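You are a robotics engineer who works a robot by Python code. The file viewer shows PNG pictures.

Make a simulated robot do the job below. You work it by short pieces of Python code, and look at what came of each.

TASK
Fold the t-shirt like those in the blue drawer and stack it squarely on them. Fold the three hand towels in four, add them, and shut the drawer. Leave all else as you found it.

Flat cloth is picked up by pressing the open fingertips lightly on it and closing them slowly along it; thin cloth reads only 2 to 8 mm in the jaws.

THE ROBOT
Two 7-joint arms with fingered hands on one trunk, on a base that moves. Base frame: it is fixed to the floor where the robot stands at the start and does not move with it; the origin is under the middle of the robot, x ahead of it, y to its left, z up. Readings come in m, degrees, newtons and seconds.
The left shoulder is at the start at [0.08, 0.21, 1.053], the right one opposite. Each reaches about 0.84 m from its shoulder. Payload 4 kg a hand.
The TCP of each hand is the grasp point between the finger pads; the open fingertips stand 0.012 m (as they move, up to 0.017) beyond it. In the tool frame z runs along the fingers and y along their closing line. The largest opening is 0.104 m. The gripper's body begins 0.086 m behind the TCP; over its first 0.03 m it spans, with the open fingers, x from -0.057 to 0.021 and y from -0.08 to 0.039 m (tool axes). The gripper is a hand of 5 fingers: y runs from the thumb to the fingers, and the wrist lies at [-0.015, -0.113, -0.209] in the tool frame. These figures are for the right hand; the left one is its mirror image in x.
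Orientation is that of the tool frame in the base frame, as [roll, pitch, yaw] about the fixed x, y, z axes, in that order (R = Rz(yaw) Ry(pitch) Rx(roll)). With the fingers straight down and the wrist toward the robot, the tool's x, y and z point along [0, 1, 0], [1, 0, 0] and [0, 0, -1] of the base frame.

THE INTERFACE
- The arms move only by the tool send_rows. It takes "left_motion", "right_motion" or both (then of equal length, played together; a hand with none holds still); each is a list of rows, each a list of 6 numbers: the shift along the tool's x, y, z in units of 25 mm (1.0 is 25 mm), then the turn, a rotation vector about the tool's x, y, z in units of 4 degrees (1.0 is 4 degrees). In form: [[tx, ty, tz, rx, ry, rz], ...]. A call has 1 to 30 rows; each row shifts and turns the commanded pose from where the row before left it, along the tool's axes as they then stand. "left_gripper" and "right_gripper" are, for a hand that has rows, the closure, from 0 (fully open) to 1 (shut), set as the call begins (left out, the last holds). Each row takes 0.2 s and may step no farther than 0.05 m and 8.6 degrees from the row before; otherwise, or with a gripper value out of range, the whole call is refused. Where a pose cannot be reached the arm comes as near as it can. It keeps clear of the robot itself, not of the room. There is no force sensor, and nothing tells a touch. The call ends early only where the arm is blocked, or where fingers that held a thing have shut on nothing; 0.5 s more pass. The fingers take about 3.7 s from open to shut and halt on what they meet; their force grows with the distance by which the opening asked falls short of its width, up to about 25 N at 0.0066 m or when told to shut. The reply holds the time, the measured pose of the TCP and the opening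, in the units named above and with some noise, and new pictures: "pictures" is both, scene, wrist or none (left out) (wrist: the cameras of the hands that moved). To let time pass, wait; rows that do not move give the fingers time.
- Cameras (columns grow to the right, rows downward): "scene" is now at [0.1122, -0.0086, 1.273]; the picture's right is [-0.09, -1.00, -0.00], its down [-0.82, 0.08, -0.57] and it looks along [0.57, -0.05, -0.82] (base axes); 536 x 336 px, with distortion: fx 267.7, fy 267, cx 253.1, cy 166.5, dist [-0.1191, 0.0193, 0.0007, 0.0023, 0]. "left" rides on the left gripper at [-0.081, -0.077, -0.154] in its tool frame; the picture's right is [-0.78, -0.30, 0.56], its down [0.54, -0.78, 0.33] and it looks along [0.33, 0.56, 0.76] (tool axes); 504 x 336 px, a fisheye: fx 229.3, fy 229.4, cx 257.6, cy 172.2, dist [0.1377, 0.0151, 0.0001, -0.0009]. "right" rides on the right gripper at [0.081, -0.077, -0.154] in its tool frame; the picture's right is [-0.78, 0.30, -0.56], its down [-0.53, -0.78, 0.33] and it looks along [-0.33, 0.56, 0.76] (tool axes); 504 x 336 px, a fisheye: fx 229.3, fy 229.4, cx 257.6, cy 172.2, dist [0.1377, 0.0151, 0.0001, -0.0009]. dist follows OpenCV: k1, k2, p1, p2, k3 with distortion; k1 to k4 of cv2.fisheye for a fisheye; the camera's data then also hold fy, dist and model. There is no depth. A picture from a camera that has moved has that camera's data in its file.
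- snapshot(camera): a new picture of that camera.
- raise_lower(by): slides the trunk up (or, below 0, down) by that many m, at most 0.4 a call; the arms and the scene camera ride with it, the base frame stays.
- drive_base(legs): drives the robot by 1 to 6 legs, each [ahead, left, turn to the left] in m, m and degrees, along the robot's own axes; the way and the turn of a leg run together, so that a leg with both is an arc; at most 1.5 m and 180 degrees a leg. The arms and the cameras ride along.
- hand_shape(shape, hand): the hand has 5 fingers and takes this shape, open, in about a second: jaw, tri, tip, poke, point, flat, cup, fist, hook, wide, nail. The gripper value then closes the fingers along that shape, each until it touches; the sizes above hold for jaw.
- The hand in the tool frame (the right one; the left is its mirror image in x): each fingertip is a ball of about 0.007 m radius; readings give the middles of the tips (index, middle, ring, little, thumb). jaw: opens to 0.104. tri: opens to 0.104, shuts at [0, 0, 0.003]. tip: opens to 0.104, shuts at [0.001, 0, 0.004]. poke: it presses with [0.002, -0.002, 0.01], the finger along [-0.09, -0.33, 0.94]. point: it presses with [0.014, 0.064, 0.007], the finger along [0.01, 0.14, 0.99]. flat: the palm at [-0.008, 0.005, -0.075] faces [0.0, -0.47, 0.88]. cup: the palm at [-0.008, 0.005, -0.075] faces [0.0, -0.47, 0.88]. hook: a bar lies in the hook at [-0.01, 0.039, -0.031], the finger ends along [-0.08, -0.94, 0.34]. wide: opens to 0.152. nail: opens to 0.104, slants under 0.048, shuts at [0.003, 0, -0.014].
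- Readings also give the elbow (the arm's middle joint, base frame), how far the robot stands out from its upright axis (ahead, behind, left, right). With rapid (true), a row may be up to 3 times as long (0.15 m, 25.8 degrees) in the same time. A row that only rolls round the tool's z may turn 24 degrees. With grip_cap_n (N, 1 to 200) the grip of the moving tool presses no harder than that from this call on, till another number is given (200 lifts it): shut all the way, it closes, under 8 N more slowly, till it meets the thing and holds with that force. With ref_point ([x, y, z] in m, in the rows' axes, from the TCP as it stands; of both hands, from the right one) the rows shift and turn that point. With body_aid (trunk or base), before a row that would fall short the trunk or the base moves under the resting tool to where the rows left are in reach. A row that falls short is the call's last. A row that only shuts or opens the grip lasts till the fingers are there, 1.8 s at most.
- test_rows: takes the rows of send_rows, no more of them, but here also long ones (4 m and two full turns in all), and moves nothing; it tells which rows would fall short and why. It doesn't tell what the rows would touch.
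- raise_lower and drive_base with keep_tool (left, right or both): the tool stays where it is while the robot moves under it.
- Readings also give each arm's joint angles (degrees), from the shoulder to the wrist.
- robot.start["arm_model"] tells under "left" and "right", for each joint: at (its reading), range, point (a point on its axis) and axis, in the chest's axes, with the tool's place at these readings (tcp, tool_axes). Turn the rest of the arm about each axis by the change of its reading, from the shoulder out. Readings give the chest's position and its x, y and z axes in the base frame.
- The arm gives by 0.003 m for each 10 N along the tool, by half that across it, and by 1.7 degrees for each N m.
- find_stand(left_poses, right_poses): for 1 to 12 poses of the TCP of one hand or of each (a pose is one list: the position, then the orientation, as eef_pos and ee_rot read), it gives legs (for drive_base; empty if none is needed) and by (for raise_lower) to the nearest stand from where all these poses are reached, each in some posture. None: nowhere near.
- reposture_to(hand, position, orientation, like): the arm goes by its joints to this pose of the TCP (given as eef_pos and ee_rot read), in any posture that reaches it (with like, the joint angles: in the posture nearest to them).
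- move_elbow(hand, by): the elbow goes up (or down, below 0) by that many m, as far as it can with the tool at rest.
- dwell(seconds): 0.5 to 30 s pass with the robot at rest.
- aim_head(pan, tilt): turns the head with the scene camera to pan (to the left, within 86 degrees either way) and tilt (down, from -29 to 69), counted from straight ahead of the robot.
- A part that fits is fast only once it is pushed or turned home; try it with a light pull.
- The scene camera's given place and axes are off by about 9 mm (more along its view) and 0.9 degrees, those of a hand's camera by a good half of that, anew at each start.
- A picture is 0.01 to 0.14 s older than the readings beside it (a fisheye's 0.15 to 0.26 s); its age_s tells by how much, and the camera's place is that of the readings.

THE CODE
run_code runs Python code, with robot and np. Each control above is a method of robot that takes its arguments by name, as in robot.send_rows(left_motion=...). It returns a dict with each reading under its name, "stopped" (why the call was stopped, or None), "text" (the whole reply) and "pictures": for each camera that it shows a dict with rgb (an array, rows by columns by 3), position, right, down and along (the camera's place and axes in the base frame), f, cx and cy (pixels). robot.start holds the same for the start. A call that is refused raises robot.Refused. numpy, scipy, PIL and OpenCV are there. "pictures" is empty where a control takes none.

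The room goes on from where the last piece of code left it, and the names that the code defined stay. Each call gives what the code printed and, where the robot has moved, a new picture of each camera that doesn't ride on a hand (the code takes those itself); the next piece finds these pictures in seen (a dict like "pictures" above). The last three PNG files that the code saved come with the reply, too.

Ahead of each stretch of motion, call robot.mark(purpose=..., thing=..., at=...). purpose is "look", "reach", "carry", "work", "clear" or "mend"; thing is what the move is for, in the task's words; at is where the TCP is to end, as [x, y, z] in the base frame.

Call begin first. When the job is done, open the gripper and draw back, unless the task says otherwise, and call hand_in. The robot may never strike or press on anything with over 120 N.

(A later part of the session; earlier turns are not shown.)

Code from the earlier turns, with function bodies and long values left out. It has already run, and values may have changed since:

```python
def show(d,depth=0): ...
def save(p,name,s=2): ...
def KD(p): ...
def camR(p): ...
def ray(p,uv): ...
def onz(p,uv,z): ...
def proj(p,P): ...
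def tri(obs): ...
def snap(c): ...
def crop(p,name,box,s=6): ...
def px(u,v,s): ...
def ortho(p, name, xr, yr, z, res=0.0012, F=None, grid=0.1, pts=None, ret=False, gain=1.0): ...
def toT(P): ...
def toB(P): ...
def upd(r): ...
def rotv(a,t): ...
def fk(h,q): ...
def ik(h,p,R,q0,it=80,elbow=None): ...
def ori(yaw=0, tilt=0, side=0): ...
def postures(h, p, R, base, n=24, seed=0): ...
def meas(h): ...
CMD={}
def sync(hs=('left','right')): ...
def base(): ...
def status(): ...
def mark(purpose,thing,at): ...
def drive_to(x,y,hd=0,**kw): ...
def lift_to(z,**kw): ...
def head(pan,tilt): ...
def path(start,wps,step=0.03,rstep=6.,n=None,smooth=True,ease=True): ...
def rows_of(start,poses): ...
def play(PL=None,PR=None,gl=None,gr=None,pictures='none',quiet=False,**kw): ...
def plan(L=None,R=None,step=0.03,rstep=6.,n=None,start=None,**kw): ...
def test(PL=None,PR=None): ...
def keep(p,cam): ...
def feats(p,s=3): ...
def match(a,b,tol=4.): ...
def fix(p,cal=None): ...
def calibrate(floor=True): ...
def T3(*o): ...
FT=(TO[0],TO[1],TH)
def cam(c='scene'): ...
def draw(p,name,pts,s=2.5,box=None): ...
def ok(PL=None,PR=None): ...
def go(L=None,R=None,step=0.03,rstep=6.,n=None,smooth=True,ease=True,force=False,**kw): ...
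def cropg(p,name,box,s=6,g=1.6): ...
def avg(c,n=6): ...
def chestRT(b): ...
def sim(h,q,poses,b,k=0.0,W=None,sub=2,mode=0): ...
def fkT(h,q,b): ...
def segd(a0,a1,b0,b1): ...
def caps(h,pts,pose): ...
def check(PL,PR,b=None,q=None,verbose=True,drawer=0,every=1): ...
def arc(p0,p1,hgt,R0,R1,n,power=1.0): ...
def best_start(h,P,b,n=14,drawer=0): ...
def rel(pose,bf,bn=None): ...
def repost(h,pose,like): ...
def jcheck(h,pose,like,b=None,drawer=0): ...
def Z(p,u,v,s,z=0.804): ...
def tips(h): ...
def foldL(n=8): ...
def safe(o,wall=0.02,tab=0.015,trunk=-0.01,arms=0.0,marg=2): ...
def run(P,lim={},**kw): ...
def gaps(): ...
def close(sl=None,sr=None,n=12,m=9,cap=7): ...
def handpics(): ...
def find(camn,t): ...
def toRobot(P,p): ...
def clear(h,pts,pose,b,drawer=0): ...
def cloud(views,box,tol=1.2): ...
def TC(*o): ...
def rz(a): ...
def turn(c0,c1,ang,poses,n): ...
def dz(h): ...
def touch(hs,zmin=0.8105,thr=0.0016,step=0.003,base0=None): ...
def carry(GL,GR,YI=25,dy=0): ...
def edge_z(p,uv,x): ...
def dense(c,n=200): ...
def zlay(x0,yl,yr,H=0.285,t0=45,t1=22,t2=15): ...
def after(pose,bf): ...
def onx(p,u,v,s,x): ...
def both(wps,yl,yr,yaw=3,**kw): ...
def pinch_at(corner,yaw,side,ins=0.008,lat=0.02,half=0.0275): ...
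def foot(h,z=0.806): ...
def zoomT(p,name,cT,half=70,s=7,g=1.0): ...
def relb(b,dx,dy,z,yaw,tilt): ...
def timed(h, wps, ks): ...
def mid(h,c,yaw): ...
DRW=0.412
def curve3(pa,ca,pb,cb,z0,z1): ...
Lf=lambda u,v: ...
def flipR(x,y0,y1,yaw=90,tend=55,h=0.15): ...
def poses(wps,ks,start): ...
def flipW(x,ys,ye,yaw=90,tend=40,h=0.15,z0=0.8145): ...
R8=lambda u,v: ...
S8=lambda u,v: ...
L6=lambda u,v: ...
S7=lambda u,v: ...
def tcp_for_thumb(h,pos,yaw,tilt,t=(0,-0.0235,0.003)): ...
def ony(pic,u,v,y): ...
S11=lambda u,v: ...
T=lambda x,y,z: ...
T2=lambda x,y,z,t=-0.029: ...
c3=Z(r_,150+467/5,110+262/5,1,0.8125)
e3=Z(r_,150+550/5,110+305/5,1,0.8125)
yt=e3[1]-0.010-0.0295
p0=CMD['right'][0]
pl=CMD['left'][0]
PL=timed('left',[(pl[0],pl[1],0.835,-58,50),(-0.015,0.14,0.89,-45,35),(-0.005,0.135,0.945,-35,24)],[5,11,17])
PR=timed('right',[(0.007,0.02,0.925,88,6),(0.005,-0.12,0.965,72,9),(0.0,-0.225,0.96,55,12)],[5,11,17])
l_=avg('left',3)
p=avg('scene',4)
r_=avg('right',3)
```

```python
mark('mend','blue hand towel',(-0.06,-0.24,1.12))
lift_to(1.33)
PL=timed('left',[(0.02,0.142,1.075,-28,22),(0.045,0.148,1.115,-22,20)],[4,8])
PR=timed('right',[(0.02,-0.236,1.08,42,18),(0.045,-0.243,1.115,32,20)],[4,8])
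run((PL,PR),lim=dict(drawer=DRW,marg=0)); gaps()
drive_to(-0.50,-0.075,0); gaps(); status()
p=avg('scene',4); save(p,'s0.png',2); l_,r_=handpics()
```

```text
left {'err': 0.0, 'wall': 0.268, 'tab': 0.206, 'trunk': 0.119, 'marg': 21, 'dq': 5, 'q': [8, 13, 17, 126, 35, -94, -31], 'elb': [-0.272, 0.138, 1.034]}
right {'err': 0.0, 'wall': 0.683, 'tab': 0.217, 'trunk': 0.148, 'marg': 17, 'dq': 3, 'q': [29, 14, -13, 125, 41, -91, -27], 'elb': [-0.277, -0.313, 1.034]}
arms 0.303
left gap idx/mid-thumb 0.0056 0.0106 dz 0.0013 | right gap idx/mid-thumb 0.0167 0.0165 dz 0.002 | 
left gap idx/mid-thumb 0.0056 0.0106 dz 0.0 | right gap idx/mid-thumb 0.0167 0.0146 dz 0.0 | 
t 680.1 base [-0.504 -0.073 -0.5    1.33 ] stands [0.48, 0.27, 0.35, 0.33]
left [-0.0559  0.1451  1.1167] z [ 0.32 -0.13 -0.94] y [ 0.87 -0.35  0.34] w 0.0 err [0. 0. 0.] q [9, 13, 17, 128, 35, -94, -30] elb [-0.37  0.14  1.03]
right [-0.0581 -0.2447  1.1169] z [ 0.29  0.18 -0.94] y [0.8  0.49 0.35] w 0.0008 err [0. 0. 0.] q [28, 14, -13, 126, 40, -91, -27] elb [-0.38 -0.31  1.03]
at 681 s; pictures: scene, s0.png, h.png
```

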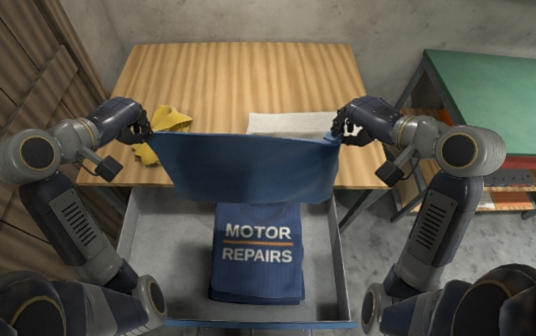

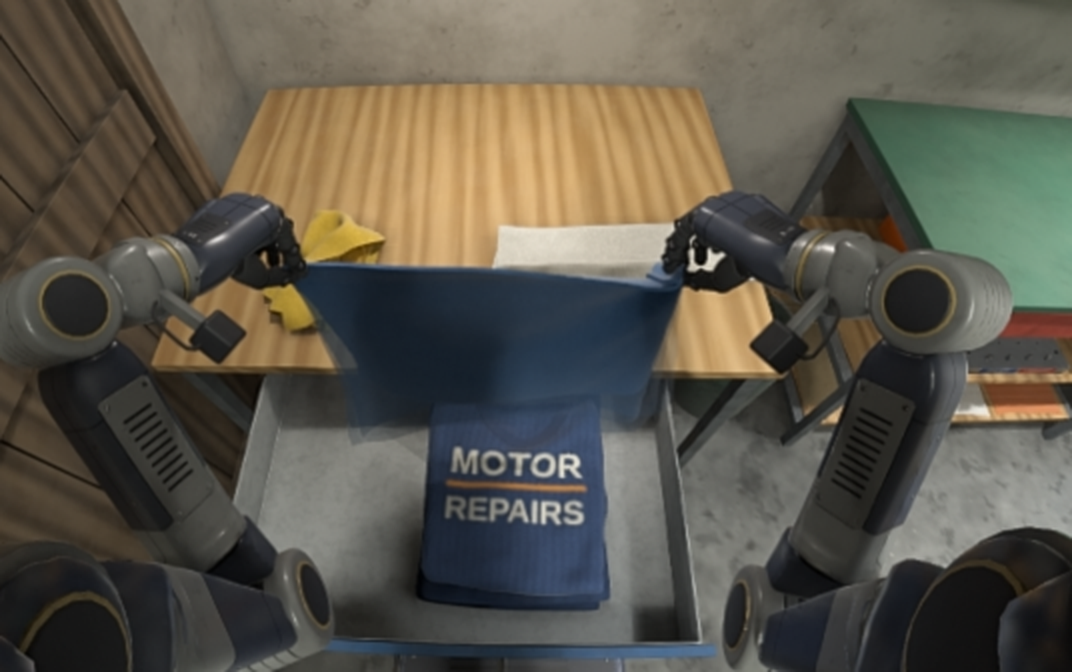

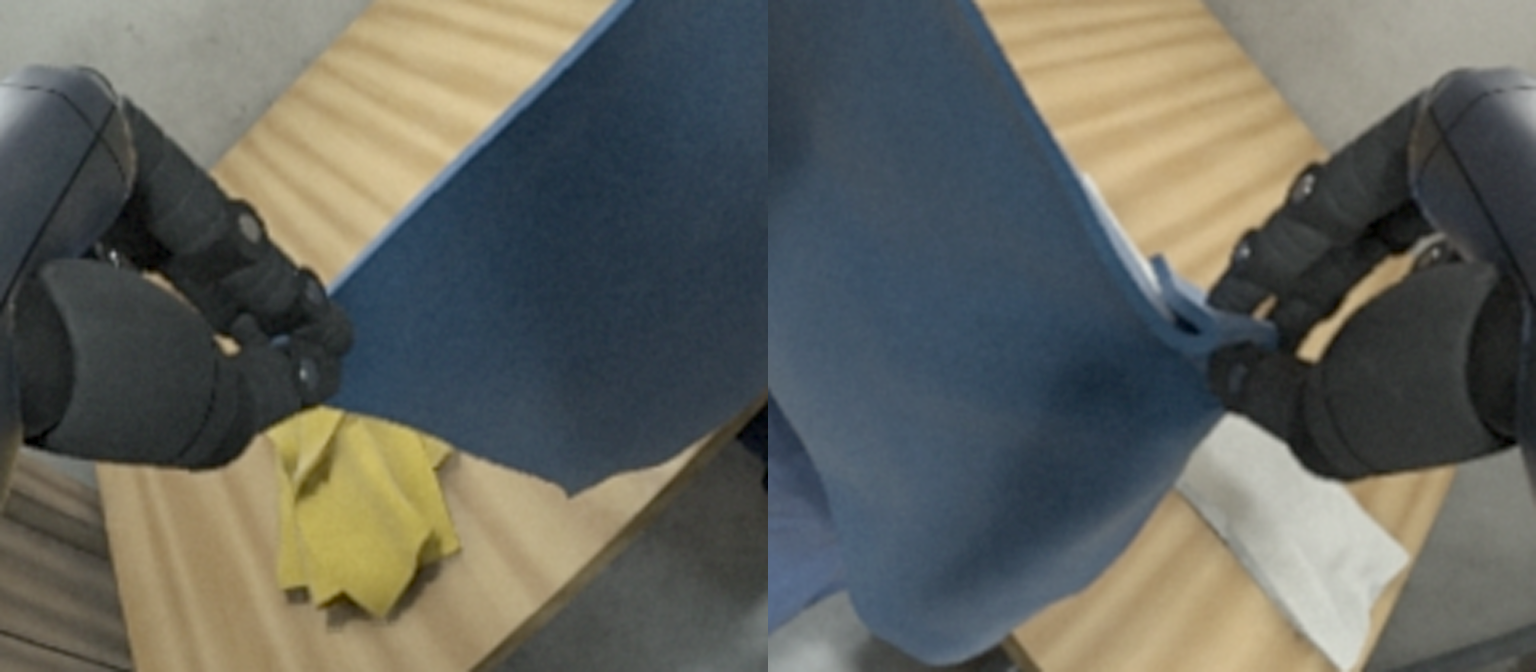

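```python
import time
time.sleep(2.5)
p=cam('scene'); l_=cam('left'); r_=cam('right')
save(p,'s0.png',2); save(l_,'l.png',2); save(r_,'r.png',2)
```

```text
at 684 s; pictures: s0.png, l.png, r.png
```

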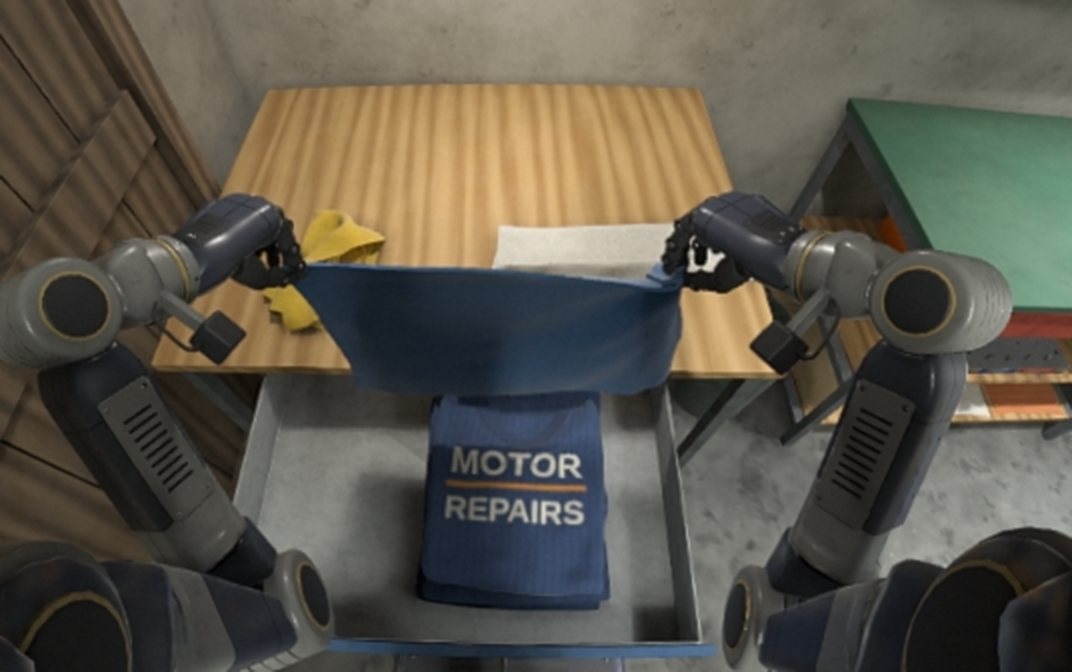

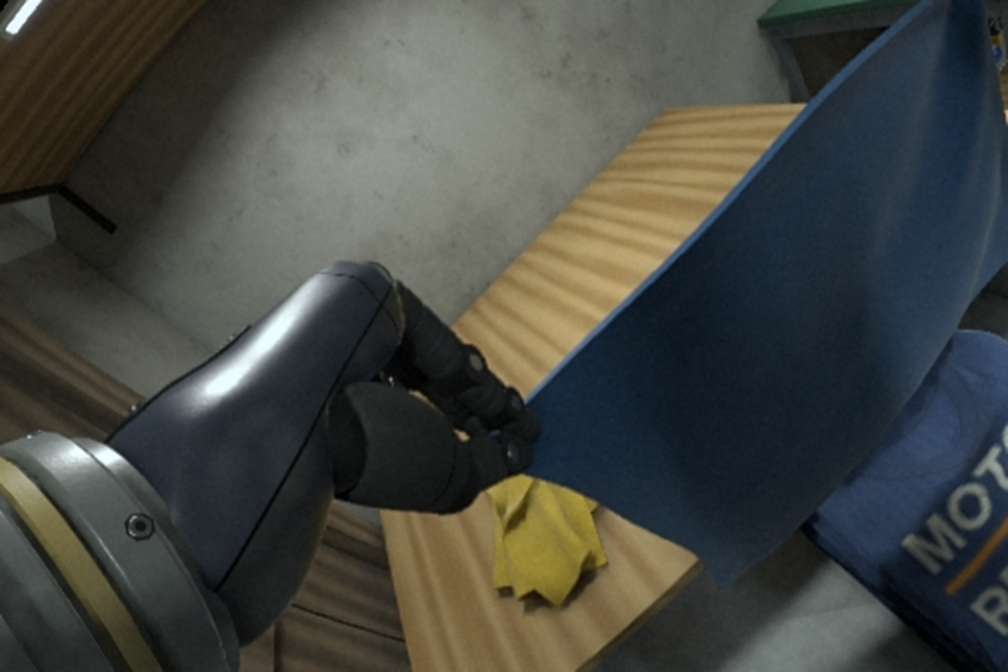

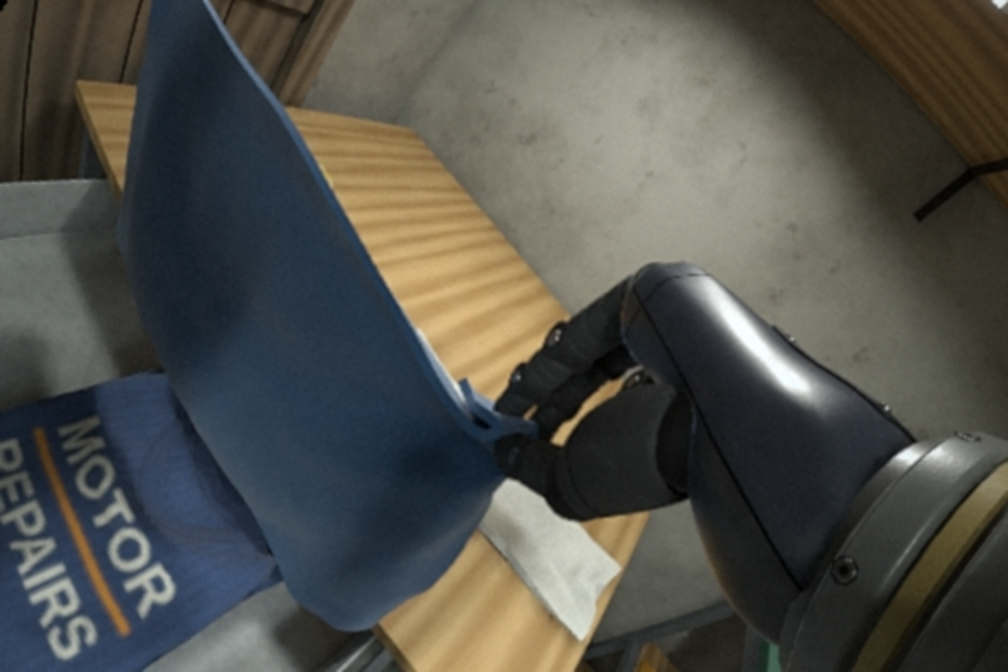

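```python
print(T3((p,357,387,2),(l_,722,587,2)))
mark('work','blue hand towel',(0.178,-0.245,0.942))
W=[(-0.052,1.088,18),(-0.01,1.082,16),(0.055,1.048,14),(0.115,0.998,12),(0.178,0.944,12)]; ks=[3,6,11,16,22]
PL=timed('left',[(x,0.145,z,-20,t) for x,z,t in W],ks); PR=timed('right',[(x,-0.247,z+0.002,30,t) for x,z,t in W],ks)
run((PL,PR),lim=dict(drawer=DRW,marg=0)); gaps()
p=avg('scene',4); l_=avg('left',2); r_=avg('right',2)
save(p,'s0.png',2); ortho(p,'o0.png',(-0.06,0.3),(-0.38,0.24),0.804,F=FT,res=0.0006,grid=0.05,gain=1.3); save(r_,'r.png',2)
```

```text
(array([-0.0559,  0.1476,  0.8462]), [[0.2, -0.3], [0.3, 0.6]])
left {'err': 0.0, 'wall': 0.298, 'tab': 0.176, 'trunk': 0.143, 'marg': 21, 'dq': 4, 'q': [5, 39, 10, 56, 24, -54, -41], 'elb': [-0.252, 0.147, 1.083]}
right {'err': 0.0, 'wall': 0.547, 'tab': 0.178, 'trunk': 0.15, 'marg': 23, 'dq': 5, 'q': [14, 42, -17, 51, 41, -52, -41], 'elb': [-0.247, -0.335, 1.096]}
arms 0.288
left gap idx/mid-thumb 0.0056 0.0106 dz -0.0016 | right gap idx/mid-thumb 0.0167 0.0145 dz -0.0013 |
at 690 s; pictures: scene, s0.png, o0.png, r.png
```

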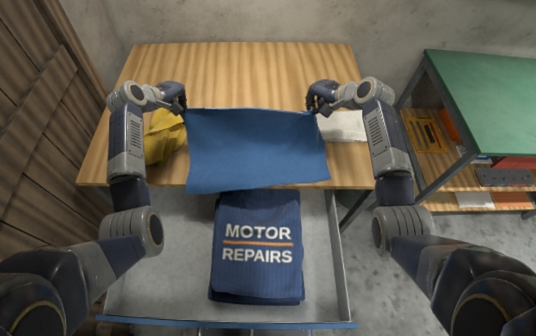

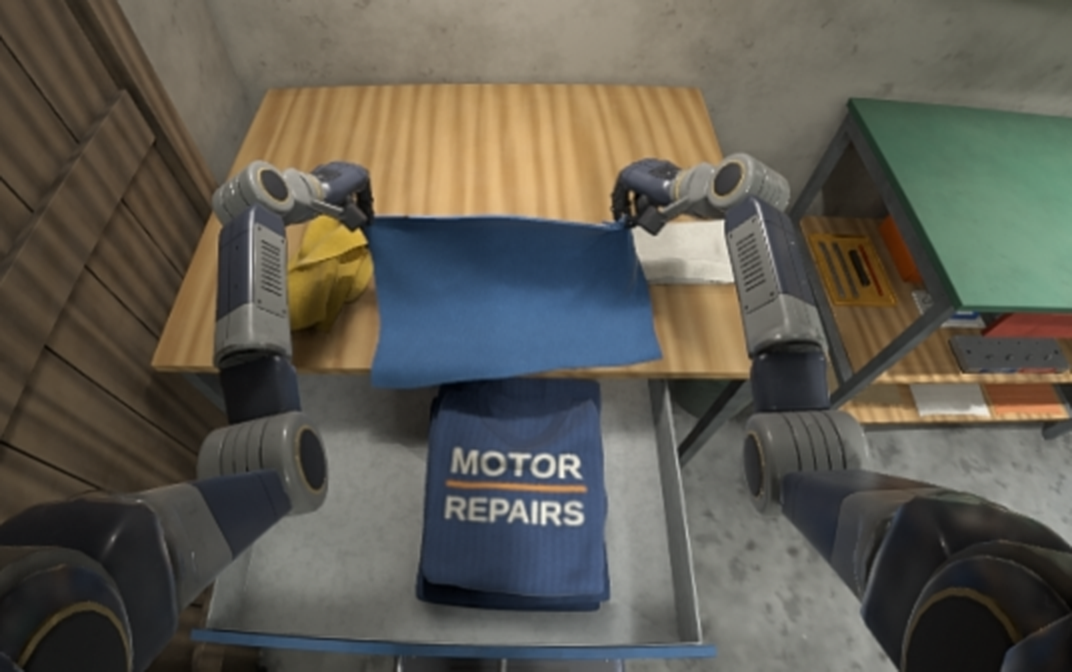

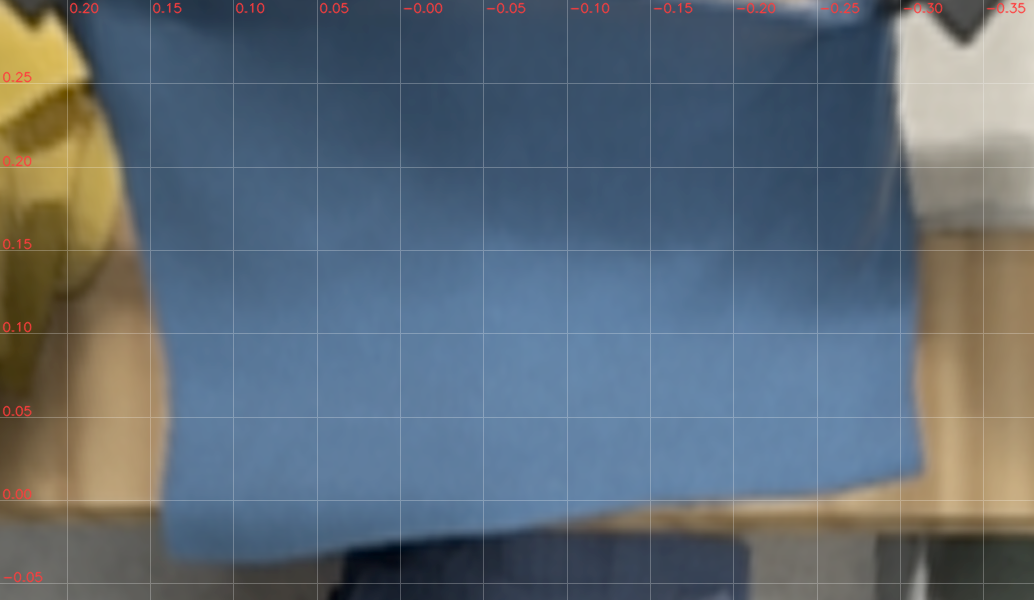

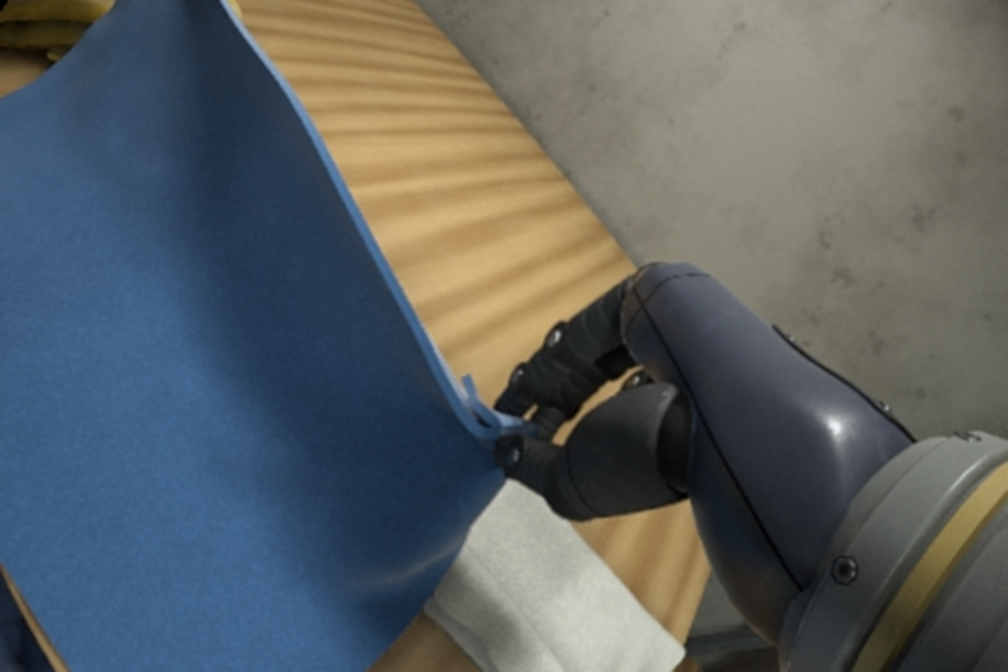

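```python
mark('work','blue hand towel',(0.04,-0.258,0.85))
PL=timed('left',[(0.205,0.143,0.94,-20,12),(0.222,0.141,0.926,-20,12)],[3,6]); PR=timed('right',[(0.184,-0.249,0.934,30,12),(0.19,-0.251,0.919,30,12)],[3,6])
run((PL,PR),lim=dict(drawer=DRW,marg=0)); gaps()
p=avg('scene',3); ortho(p,'o1.png',(-0.06,0.3),(-0.38,0.24),0.804,F=FT,res=0.0006,grid=0.05,gain=1.3)
PL=timed('left',[(0.15,0.141,0.93,-22,16),(0.08,0.14,0.903,-24,24),(0.036,0.139,0.868,-26,30)],[4,9,13])
PR=timed('right',[(0.15,-0.253,0.915,34,12),(0.10,-0.256,0.892,42,12),(0.066,-0.258,0.862,50,12)],[4,9,13])
run((PL,PR),lim=dict(drawer=DRW,marg=0)); gaps()
p=avg('scene',4); l_,r_=handpics()
ortho(p,'o0.png',(-0.06,0.3),(-0.38,0.24),0.804,F=FT,res=0.0006,grid=0.05,gain=1.3)
```

```text
left {'err': 0.0, 'wall': 0.309, 'tab': 0.158, 'trunk': 0.204, 'marg': 34, 'dq': 6, 'q': [5, 48, 10, 36, 25, -45, -46], 'elb': [-0.213, 0.151, 1.116]}
right {'err': 0.0, 'wall': 0.535, 'tab': 0.151, 'trunk': 0.215, 'marg': 40, 'dq': 4, 'q': [12, 45, -15, 42, 44, -47, -48], 'elb': [-0.237, -0.33, 1.103]}
arms 0.288
left gap idx/mid-thumb 0.0056 0.0106 dz -0.001 | right gap idx/mid-thumb 0.0167 0.0145 dz -0.0005 | 
left {'err': 0.0, 'wall': 0.279, 'tab': 0.085, 'trunk': 0.152, 'marg': 43, 'dq': 7, 'q': [8, 5, 14, 74, 67, -47, -83], 'elb': [-0.418, 0.133, 1.029]}
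right {'err': 0.0, 'wall': 0.545, 'tab': 0.094, 'trunk': 0.199, 'marg': 43, 'dq': 3, 'q': [23, 28, -16, 57, 54, -64, -74], 'elb': [-0.318, -0.336, 1.055]}
arms 0.293
left gap idx/mid-thumb 0.0056 0.0106 dz -0.0012 | right gap idx/mid-thumb 0.017 0.0131 dz -0.0008 |
at 695 s; pictures: scene, o1.png, h.png, o0.png
```

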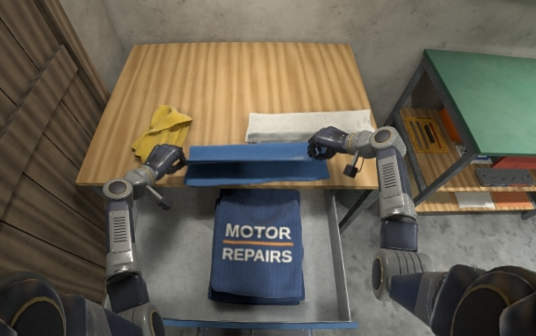

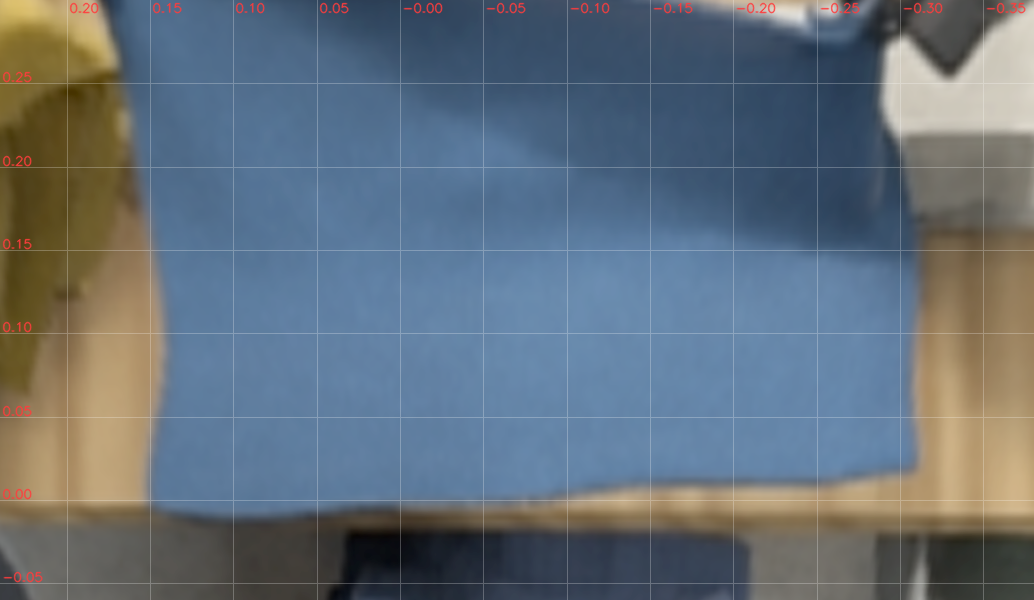

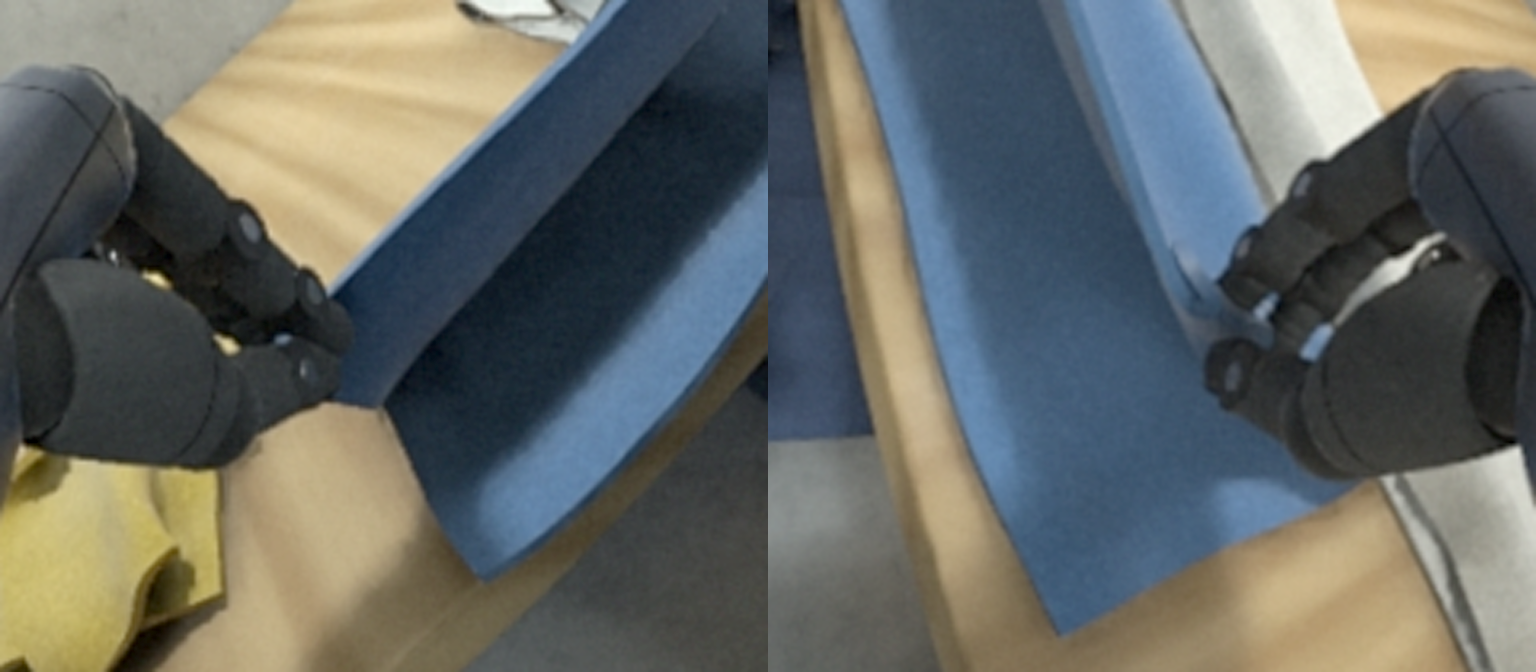

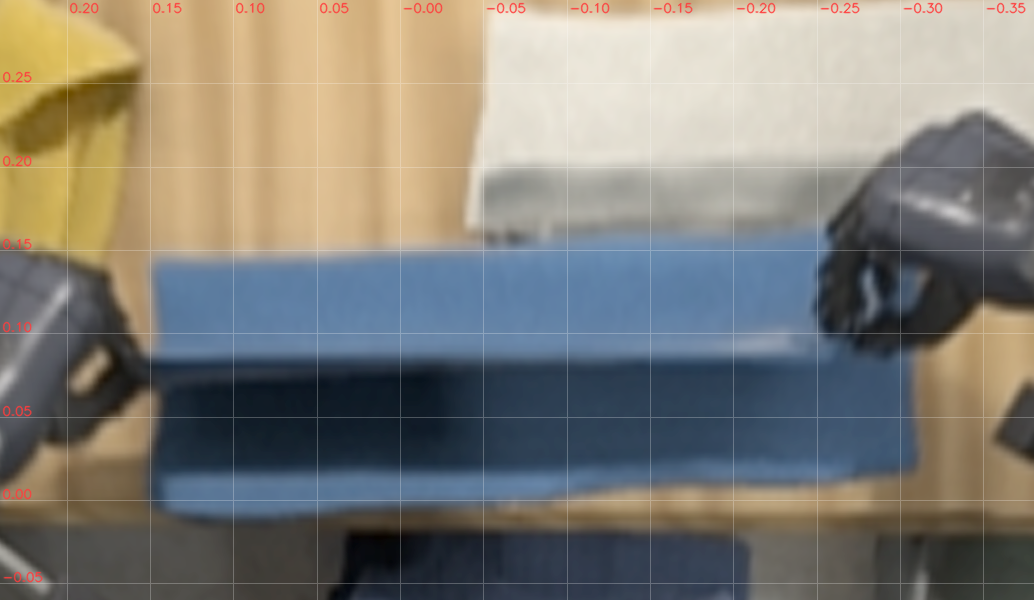

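```python
PL=timed('left',[(0.018,0.139,0.846,-28,34),(0.008,0.139,0.829,-28,36)],[3,6])
PR=timed('right',[(0.054,-0.26,0.843,58,14),(0.046,-0.262,0.826,62,15)],[3,6])
run((PL,PR),lim=dict(drawer=DRW,marg=0)); gaps()
mark('clear','blue hand towel',(0.02,-0.33,0.87))
PL=timed('left',[(0.004,0.142,0.832,-28,36),(-0.018,0.165,0.84,-28,36),(-0.02,0.20,0.88,-24,28)],[3,7,13])
PR=timed('right',[(0.043,-0.268,0.826,62,15),(0.028,-0.305,0.825,62,12),(0.018,-0.332,0.832,62,10),(0.02,-0.335,0.875,62,8)],[3,7,10,13])
run((PL,PR),lim=dict(drawer=DRW,marg=0),gl=0.7,gr=0.78,grip_cap_n=200); gaps()
p=avg('scene',6); l_=avg('left',3); r_=avg('right',3)
ortho(p,'o0.png',(-0.06,0.3),(-0.38,0.24),0.806,F=FT,res=0.0006,grid=0.05,gain=1.3); save(l_,'l.png',2); save(r_,'r.png',2)
```

```text
left {'err': 0.0, 'wall': 0.267, 'tab': 0.05, 'trunk': 0.147, 'marg': 63, 'dq': 6, 'q': [10, 2, 17, 65, 86, -50, -106], 'elb': [-0.431, 0.13, 1.029]}
right {'err': 0.0, 'wall': 0.661, 'tab': 0.056, 'trunk': 0.2, 'marg': 41, 'dq': 5, 'q': [24, 31, -15, 43, 63, -69, -95], 'elb': [-0.303, -0.345, 1.064]}
arms 0.304
left gap idx/mid-thumb 0.0057 0.0107 dz -0.0006 | right gap idx/mid-thumb 0.0178 0.0131 dz -0.0001 | 
left {'err': 0.0, 'wall': 0.226, 'tab': 0.05, 'trunk': 0.141, 'marg': 57, 'dq': 5, 'q': [14, -1, 21, 83, 65, -58, -83], 'elb': [-0.443, 0.125, 1.03]}
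right {'err': 0.0, 'wall': 0.678, 'tab': 0.056, 'trunk': 0.206, 'marg': 33, 'dq': 4, 'q': [34, 31, -17, 57, 54, -82, -87], 'elb': [-0.316, -0.366, 1.064]}
arms 0.304
left gap idx/mid-thumb 0.0467 0.0459 dz -0.0001 | right gap idx/mid-thumb 0.0383 0.039 dz -0.0007 |
at 700 s; pictures: scene, o0.png, l.png, r.png
```

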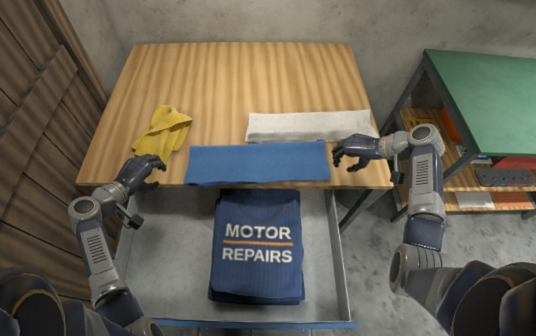

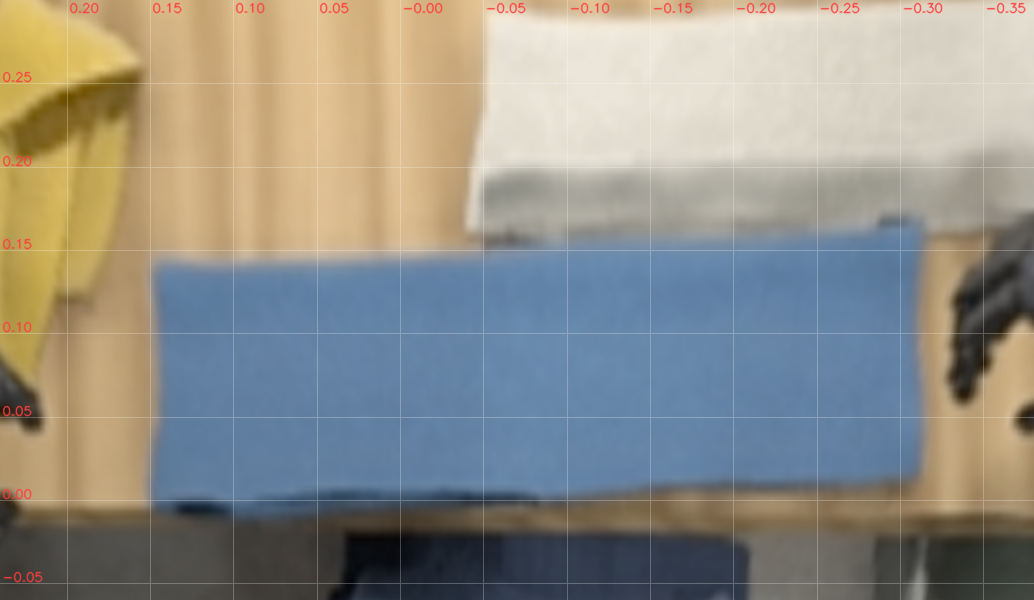

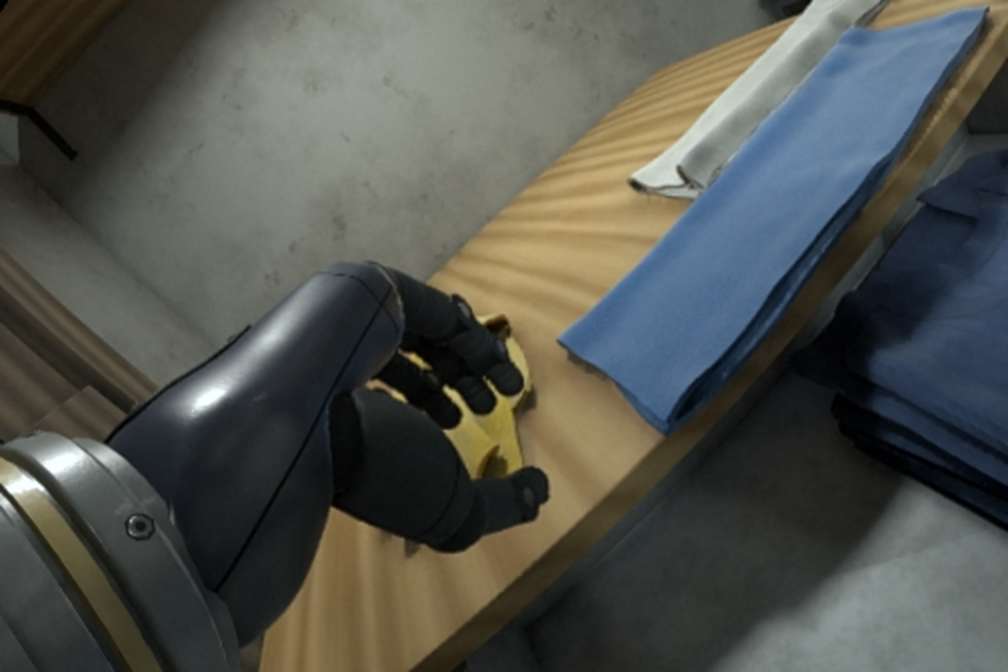

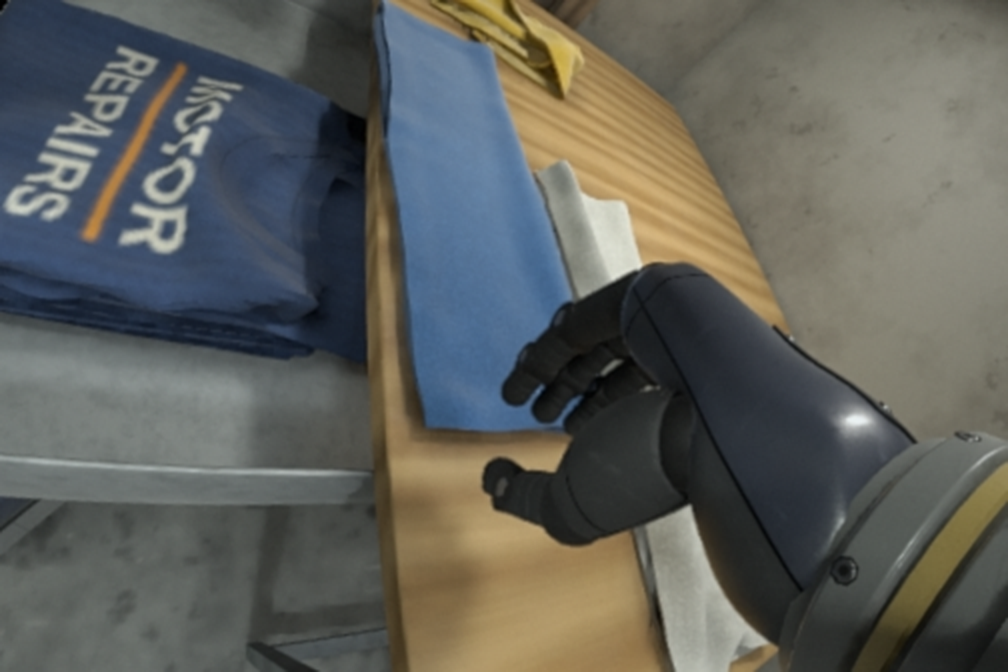

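```python
mark('reach','blue hand towel',(0.064,0.11,0.85))
drive_to(-0.405,-0.05,0); status()
PL=timed('left',[(0.06,0.28,0.92,-22,24),(0.02,0.35,0.94,-18,22),(0.02,0.35,0.94,-18,22)],[5,10,16])
PR=timed('right',[(0.10,-0.19,0.895,72,6),(0.07,0.03,0.89,88,3),(0.064,0.105,0.855,92.5,2)],[5,12,16])
run((PL,PR),lim=dict(drawer=DRW,marg=0),gl=0.57,gr=0.6); status(); gaps()
p=avg('scene',4); l_=avg('left',3); r_=avg('right',3)
ortho(r_,'o1.png',(-0.04,0.18),(0.02,0.22),0.807,F=FT,res=0.0004,grid=0.02,gain=1.4,pts=foot('right'))
ortho(l_,'o2.png',(-0.04,0.18),(0.02,0.22),0.807,F=FT,res=0.0004,grid=0.02,gain=1.4,pts=foot('right'))
ortho(p,'o0.png',(-0.06,0.3),(-0.38,0.24),0.806,F=FT,res=0.0006,grid=0.05,gain=1.3)
```

```text
t 701.9 base [-0.401 -0.052  0.1    1.329] stands [0.59, 0.27, 0.42, 0.45]
left [0.0766 0.2276 0.8798] z [ 0.43 -0.19 -0.88] y [ 0.81 -0.35  0.47] w 0.0319 err [0. 0. 0.] q [14, -1, 21, 84, 66, -59, -83] elb [-0.35  0.15  1.03]
right [ 0.1207 -0.3056  0.8745] z [ 0.06  0.12 -0.99] y [0.45 0.88 0.14] w 0.0243 err [0. 0. 0.] q [35, 30, -18, 59, 54, -83, -86] elb [-0.22 -0.34  1.06]
left {'err': 0.0, 'wall': 0.099, 'tab': 0.109, 'trunk': 0.143, 'marg': 31, 'dq': 3, 'q': [29, 9, 31, 91, 53, -84, -77], 'elb': [-0.293, 0.164, 1.03]}
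right {'err': 0.0, 'wall': 0.414, 'tab': 0.092, 'trunk': 0.184, 'marg': 32, 'dq': 6, 'q': [-18, 42, -34, 42, 58, -59, -66], 'elb': [-0.139, -0.213, 1.097]}
arms 0.18
t 706.3 base [-0.401 -0.051  0.1    1.329] stands [0.54, 0.27, 0.52, 0.29]
left [0.0201 0.3506 0.94  ] z [ 0.36 -0.11 -0.93] y [ 0.88 -0.29  0.37] w 0.0443 err [0.0001 0.0006 0.    ] q [28, 8, 32, 91, 53, -84, -77] elb [-0.3   0.16  1.03]
right [0.0642 0.1046 0.8554] z [-0.    0.04 -1.  ] y [-0.04  1.    0.04] w 0.0413 err [ 0.0002 -0.0004  0.0004] q [-18, 41, -32, 43, 56, -60, -66] elb [-0.14 -0.21  1.09]
left gap idx/mid-thumb 0.0583 0.0595 dz 0.0 | right gap idx/mid-thumb 0.0546 0.0554 dz 0.0004 |
at 706 s; pictures: scene, o1.png, o2.png, o0.png
```

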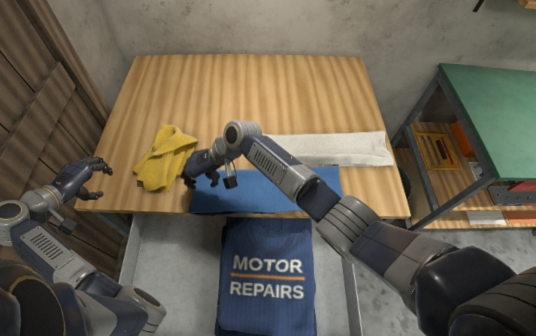

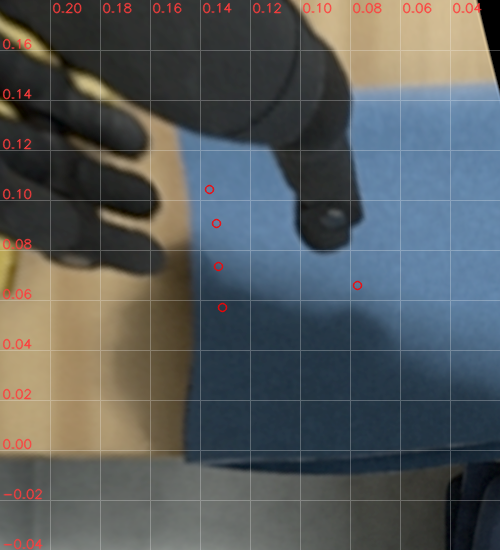

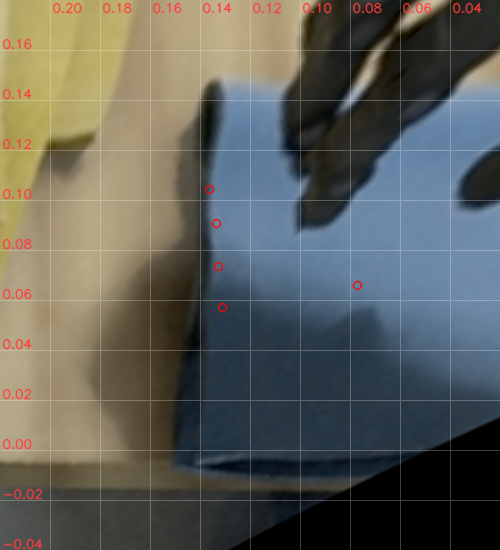

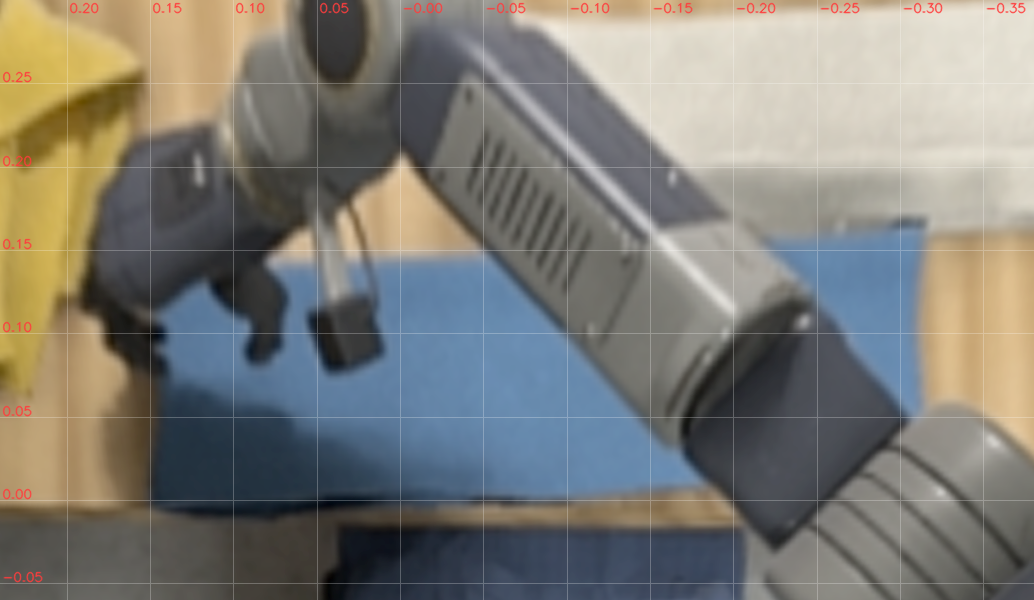

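```python
PR=timed('right',[(0.064,0.1038,0.828,92.5,2),(0.064,0.1038,0.8147,92.5,2)],[3,5])
run((None,PR),lim=dict(drawer=DRW,marg=0)); gaps()
close(None,0.017); gaps()
mark('work','blue hand towel',(0.08,-0.22,0.835))
ys=CMD['right'][0][1]
PR=timed('right',[(0.0635,ys-0.002,0.835,92.5,3),(0.064,ys-0.014,0.872,92.5,5)],[3,6])
run((None,PR),lim=dict(drawer=DRW,marg=0),gr=1,grip_cap_n=14); gaps()
l_=avg('left',3); p=avg('scene',5)
cropg(l_,'l.png',(310,10,504,200),5,1.4)
ortho(p,'o0.png',(-0.06,0.3),(-0.38,0.24),0.806,F=FT,res=0.0006,grid=0.05,gain=1.3)
```

```text
left {'err': 0.0, 'wall': 0.101, 'tab': 0.168, 'trunk': 0.162, 'marg': 31, 'dq': 0, 'q': [28, 8, 32, 91, 53, -84, -77], 'elb': [-0.294, 0.163, 1.03]}
right {'err': 0.0, 'wall': 0.414, 'tab': 0.052, 'trunk': 0.179, 'marg': 29, 'dq': 4, 'q': [-22, 43, -30, 31, 61, -54, -74], 'elb': [-0.142, -0.198, 1.098]}
arms 0.181
left gap idx/mid-thumb 0.0583 0.0595 dz 0.0003 | right gap idx/mid-thumb 0.0559 0.0562 dz 0.0031 | 
left gap idx/mid-thumb 0.0583 0.0595 dz 0.0005 | right gap idx/mid-thumb 0.0181 0.0203 dz 0.0038 | 
left {'err': 0.0, 'wall': 0.101, 'tab': 0.167, 'trunk': 0.162, 'marg': 31, 'dq': 0, 'q': [28, 8, 31, 91, 53, -84, -77], 'elb': [-0.294, 0.163, 1.03]}
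right {'err': 0.0, 'wall': 0.399, 'tab': 0.057, 'trunk': 0.176, 'marg': 27, 'dq': 4, 'q': [-17, 41, -30, 45, 58, -61, -67], 'elb': [-0.146, -0.215, 1.091]}
arms 0.17
left gap idx/mid-thumb 0.0583 0.0595 dz 0.0005 | right gap idx/mid-thumb 0.0157 0.0154 dz 0.0003 |
at 712 s; pictures: scene, l.png, o0.png
```

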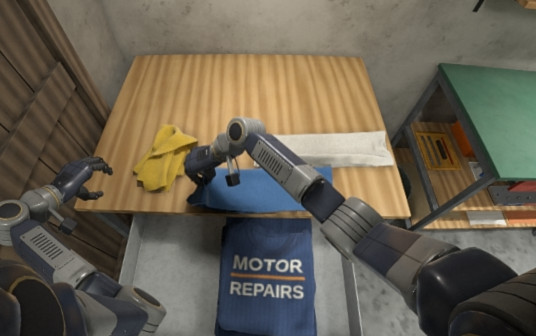

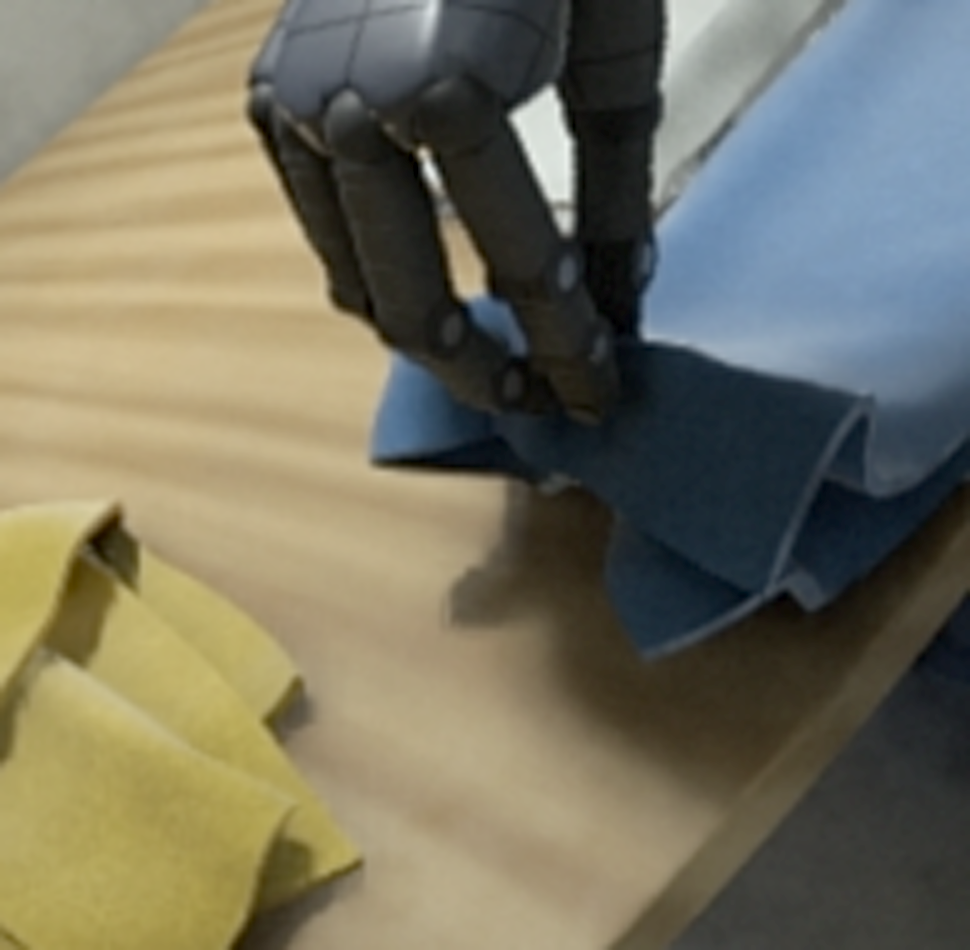

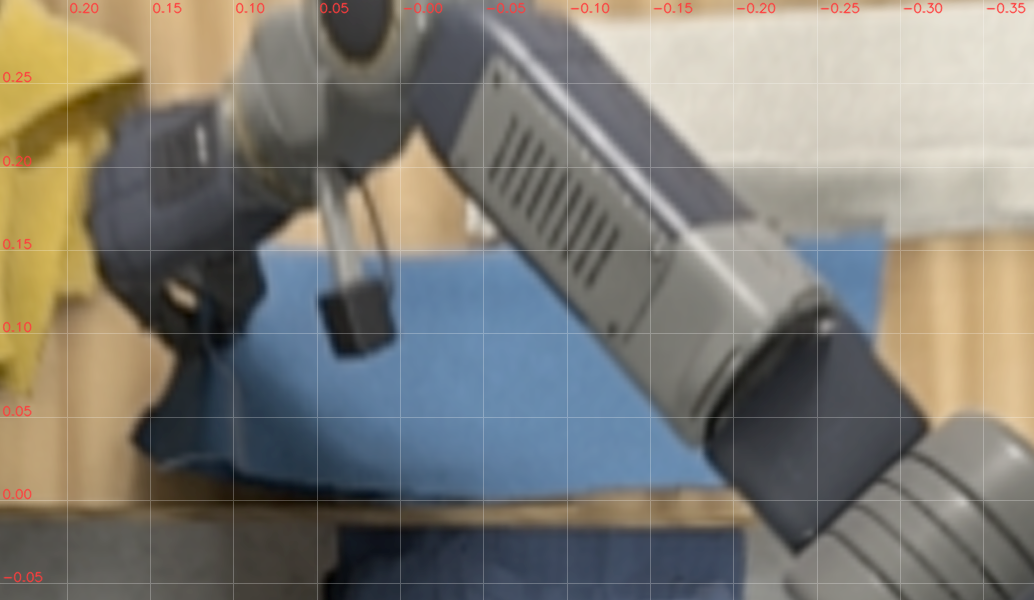

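```python
W=[(0.067,0.05,0.922,92.5,9),(0.073,-0.06,0.955,92.5,15),(0.077,-0.138,0.94,92.5,18),(0.08,-0.194,0.892,92.5,18),(0.081,-0.213,0.856,92.5,16)]
PR=timed('right',W,[4,9,13,17,20])
run((None,PR),lim=dict(drawer=DRW,marg=0),gr=1,grip_cap_n=14); gaps()
r_=avg('right',3); p=avg('scene',5)
save(r_,'r.png',2)
ortho(p,'o0.png',(-0.04,0.22),(-0.36,0.0),0.812,F=FT,res=0.0004,grid=0.02,gain=1.3)
```

```text
left {'err': 0.0, 'wall': 0.101, 'tab': 0.168, 'trunk': 0.162, 'marg': 31, 'dq': 0, 'q': [28, 8, 32, 91, 53, -84, -77], 'elb': [-0.294, 0.163, 1.03]}
right {'err': 0.0, 'wall': 0.429, 'tab': 0.085, 'trunk': 0.188, 'marg': 20, 'dq': 4, 'q': [28, 34, -26, 46, 66, -91, -107], 'elb': [-0.191, -0.338, 1.071]}
arms 0.19
left gap idx/mid-thumb 0.0583 0.0595 dz 0.0005 | right gap idx/mid-thumb 0.0157 0.0168 dz -0.0005 |
at 717 s; pictures: scene, r.png, o0.png
```

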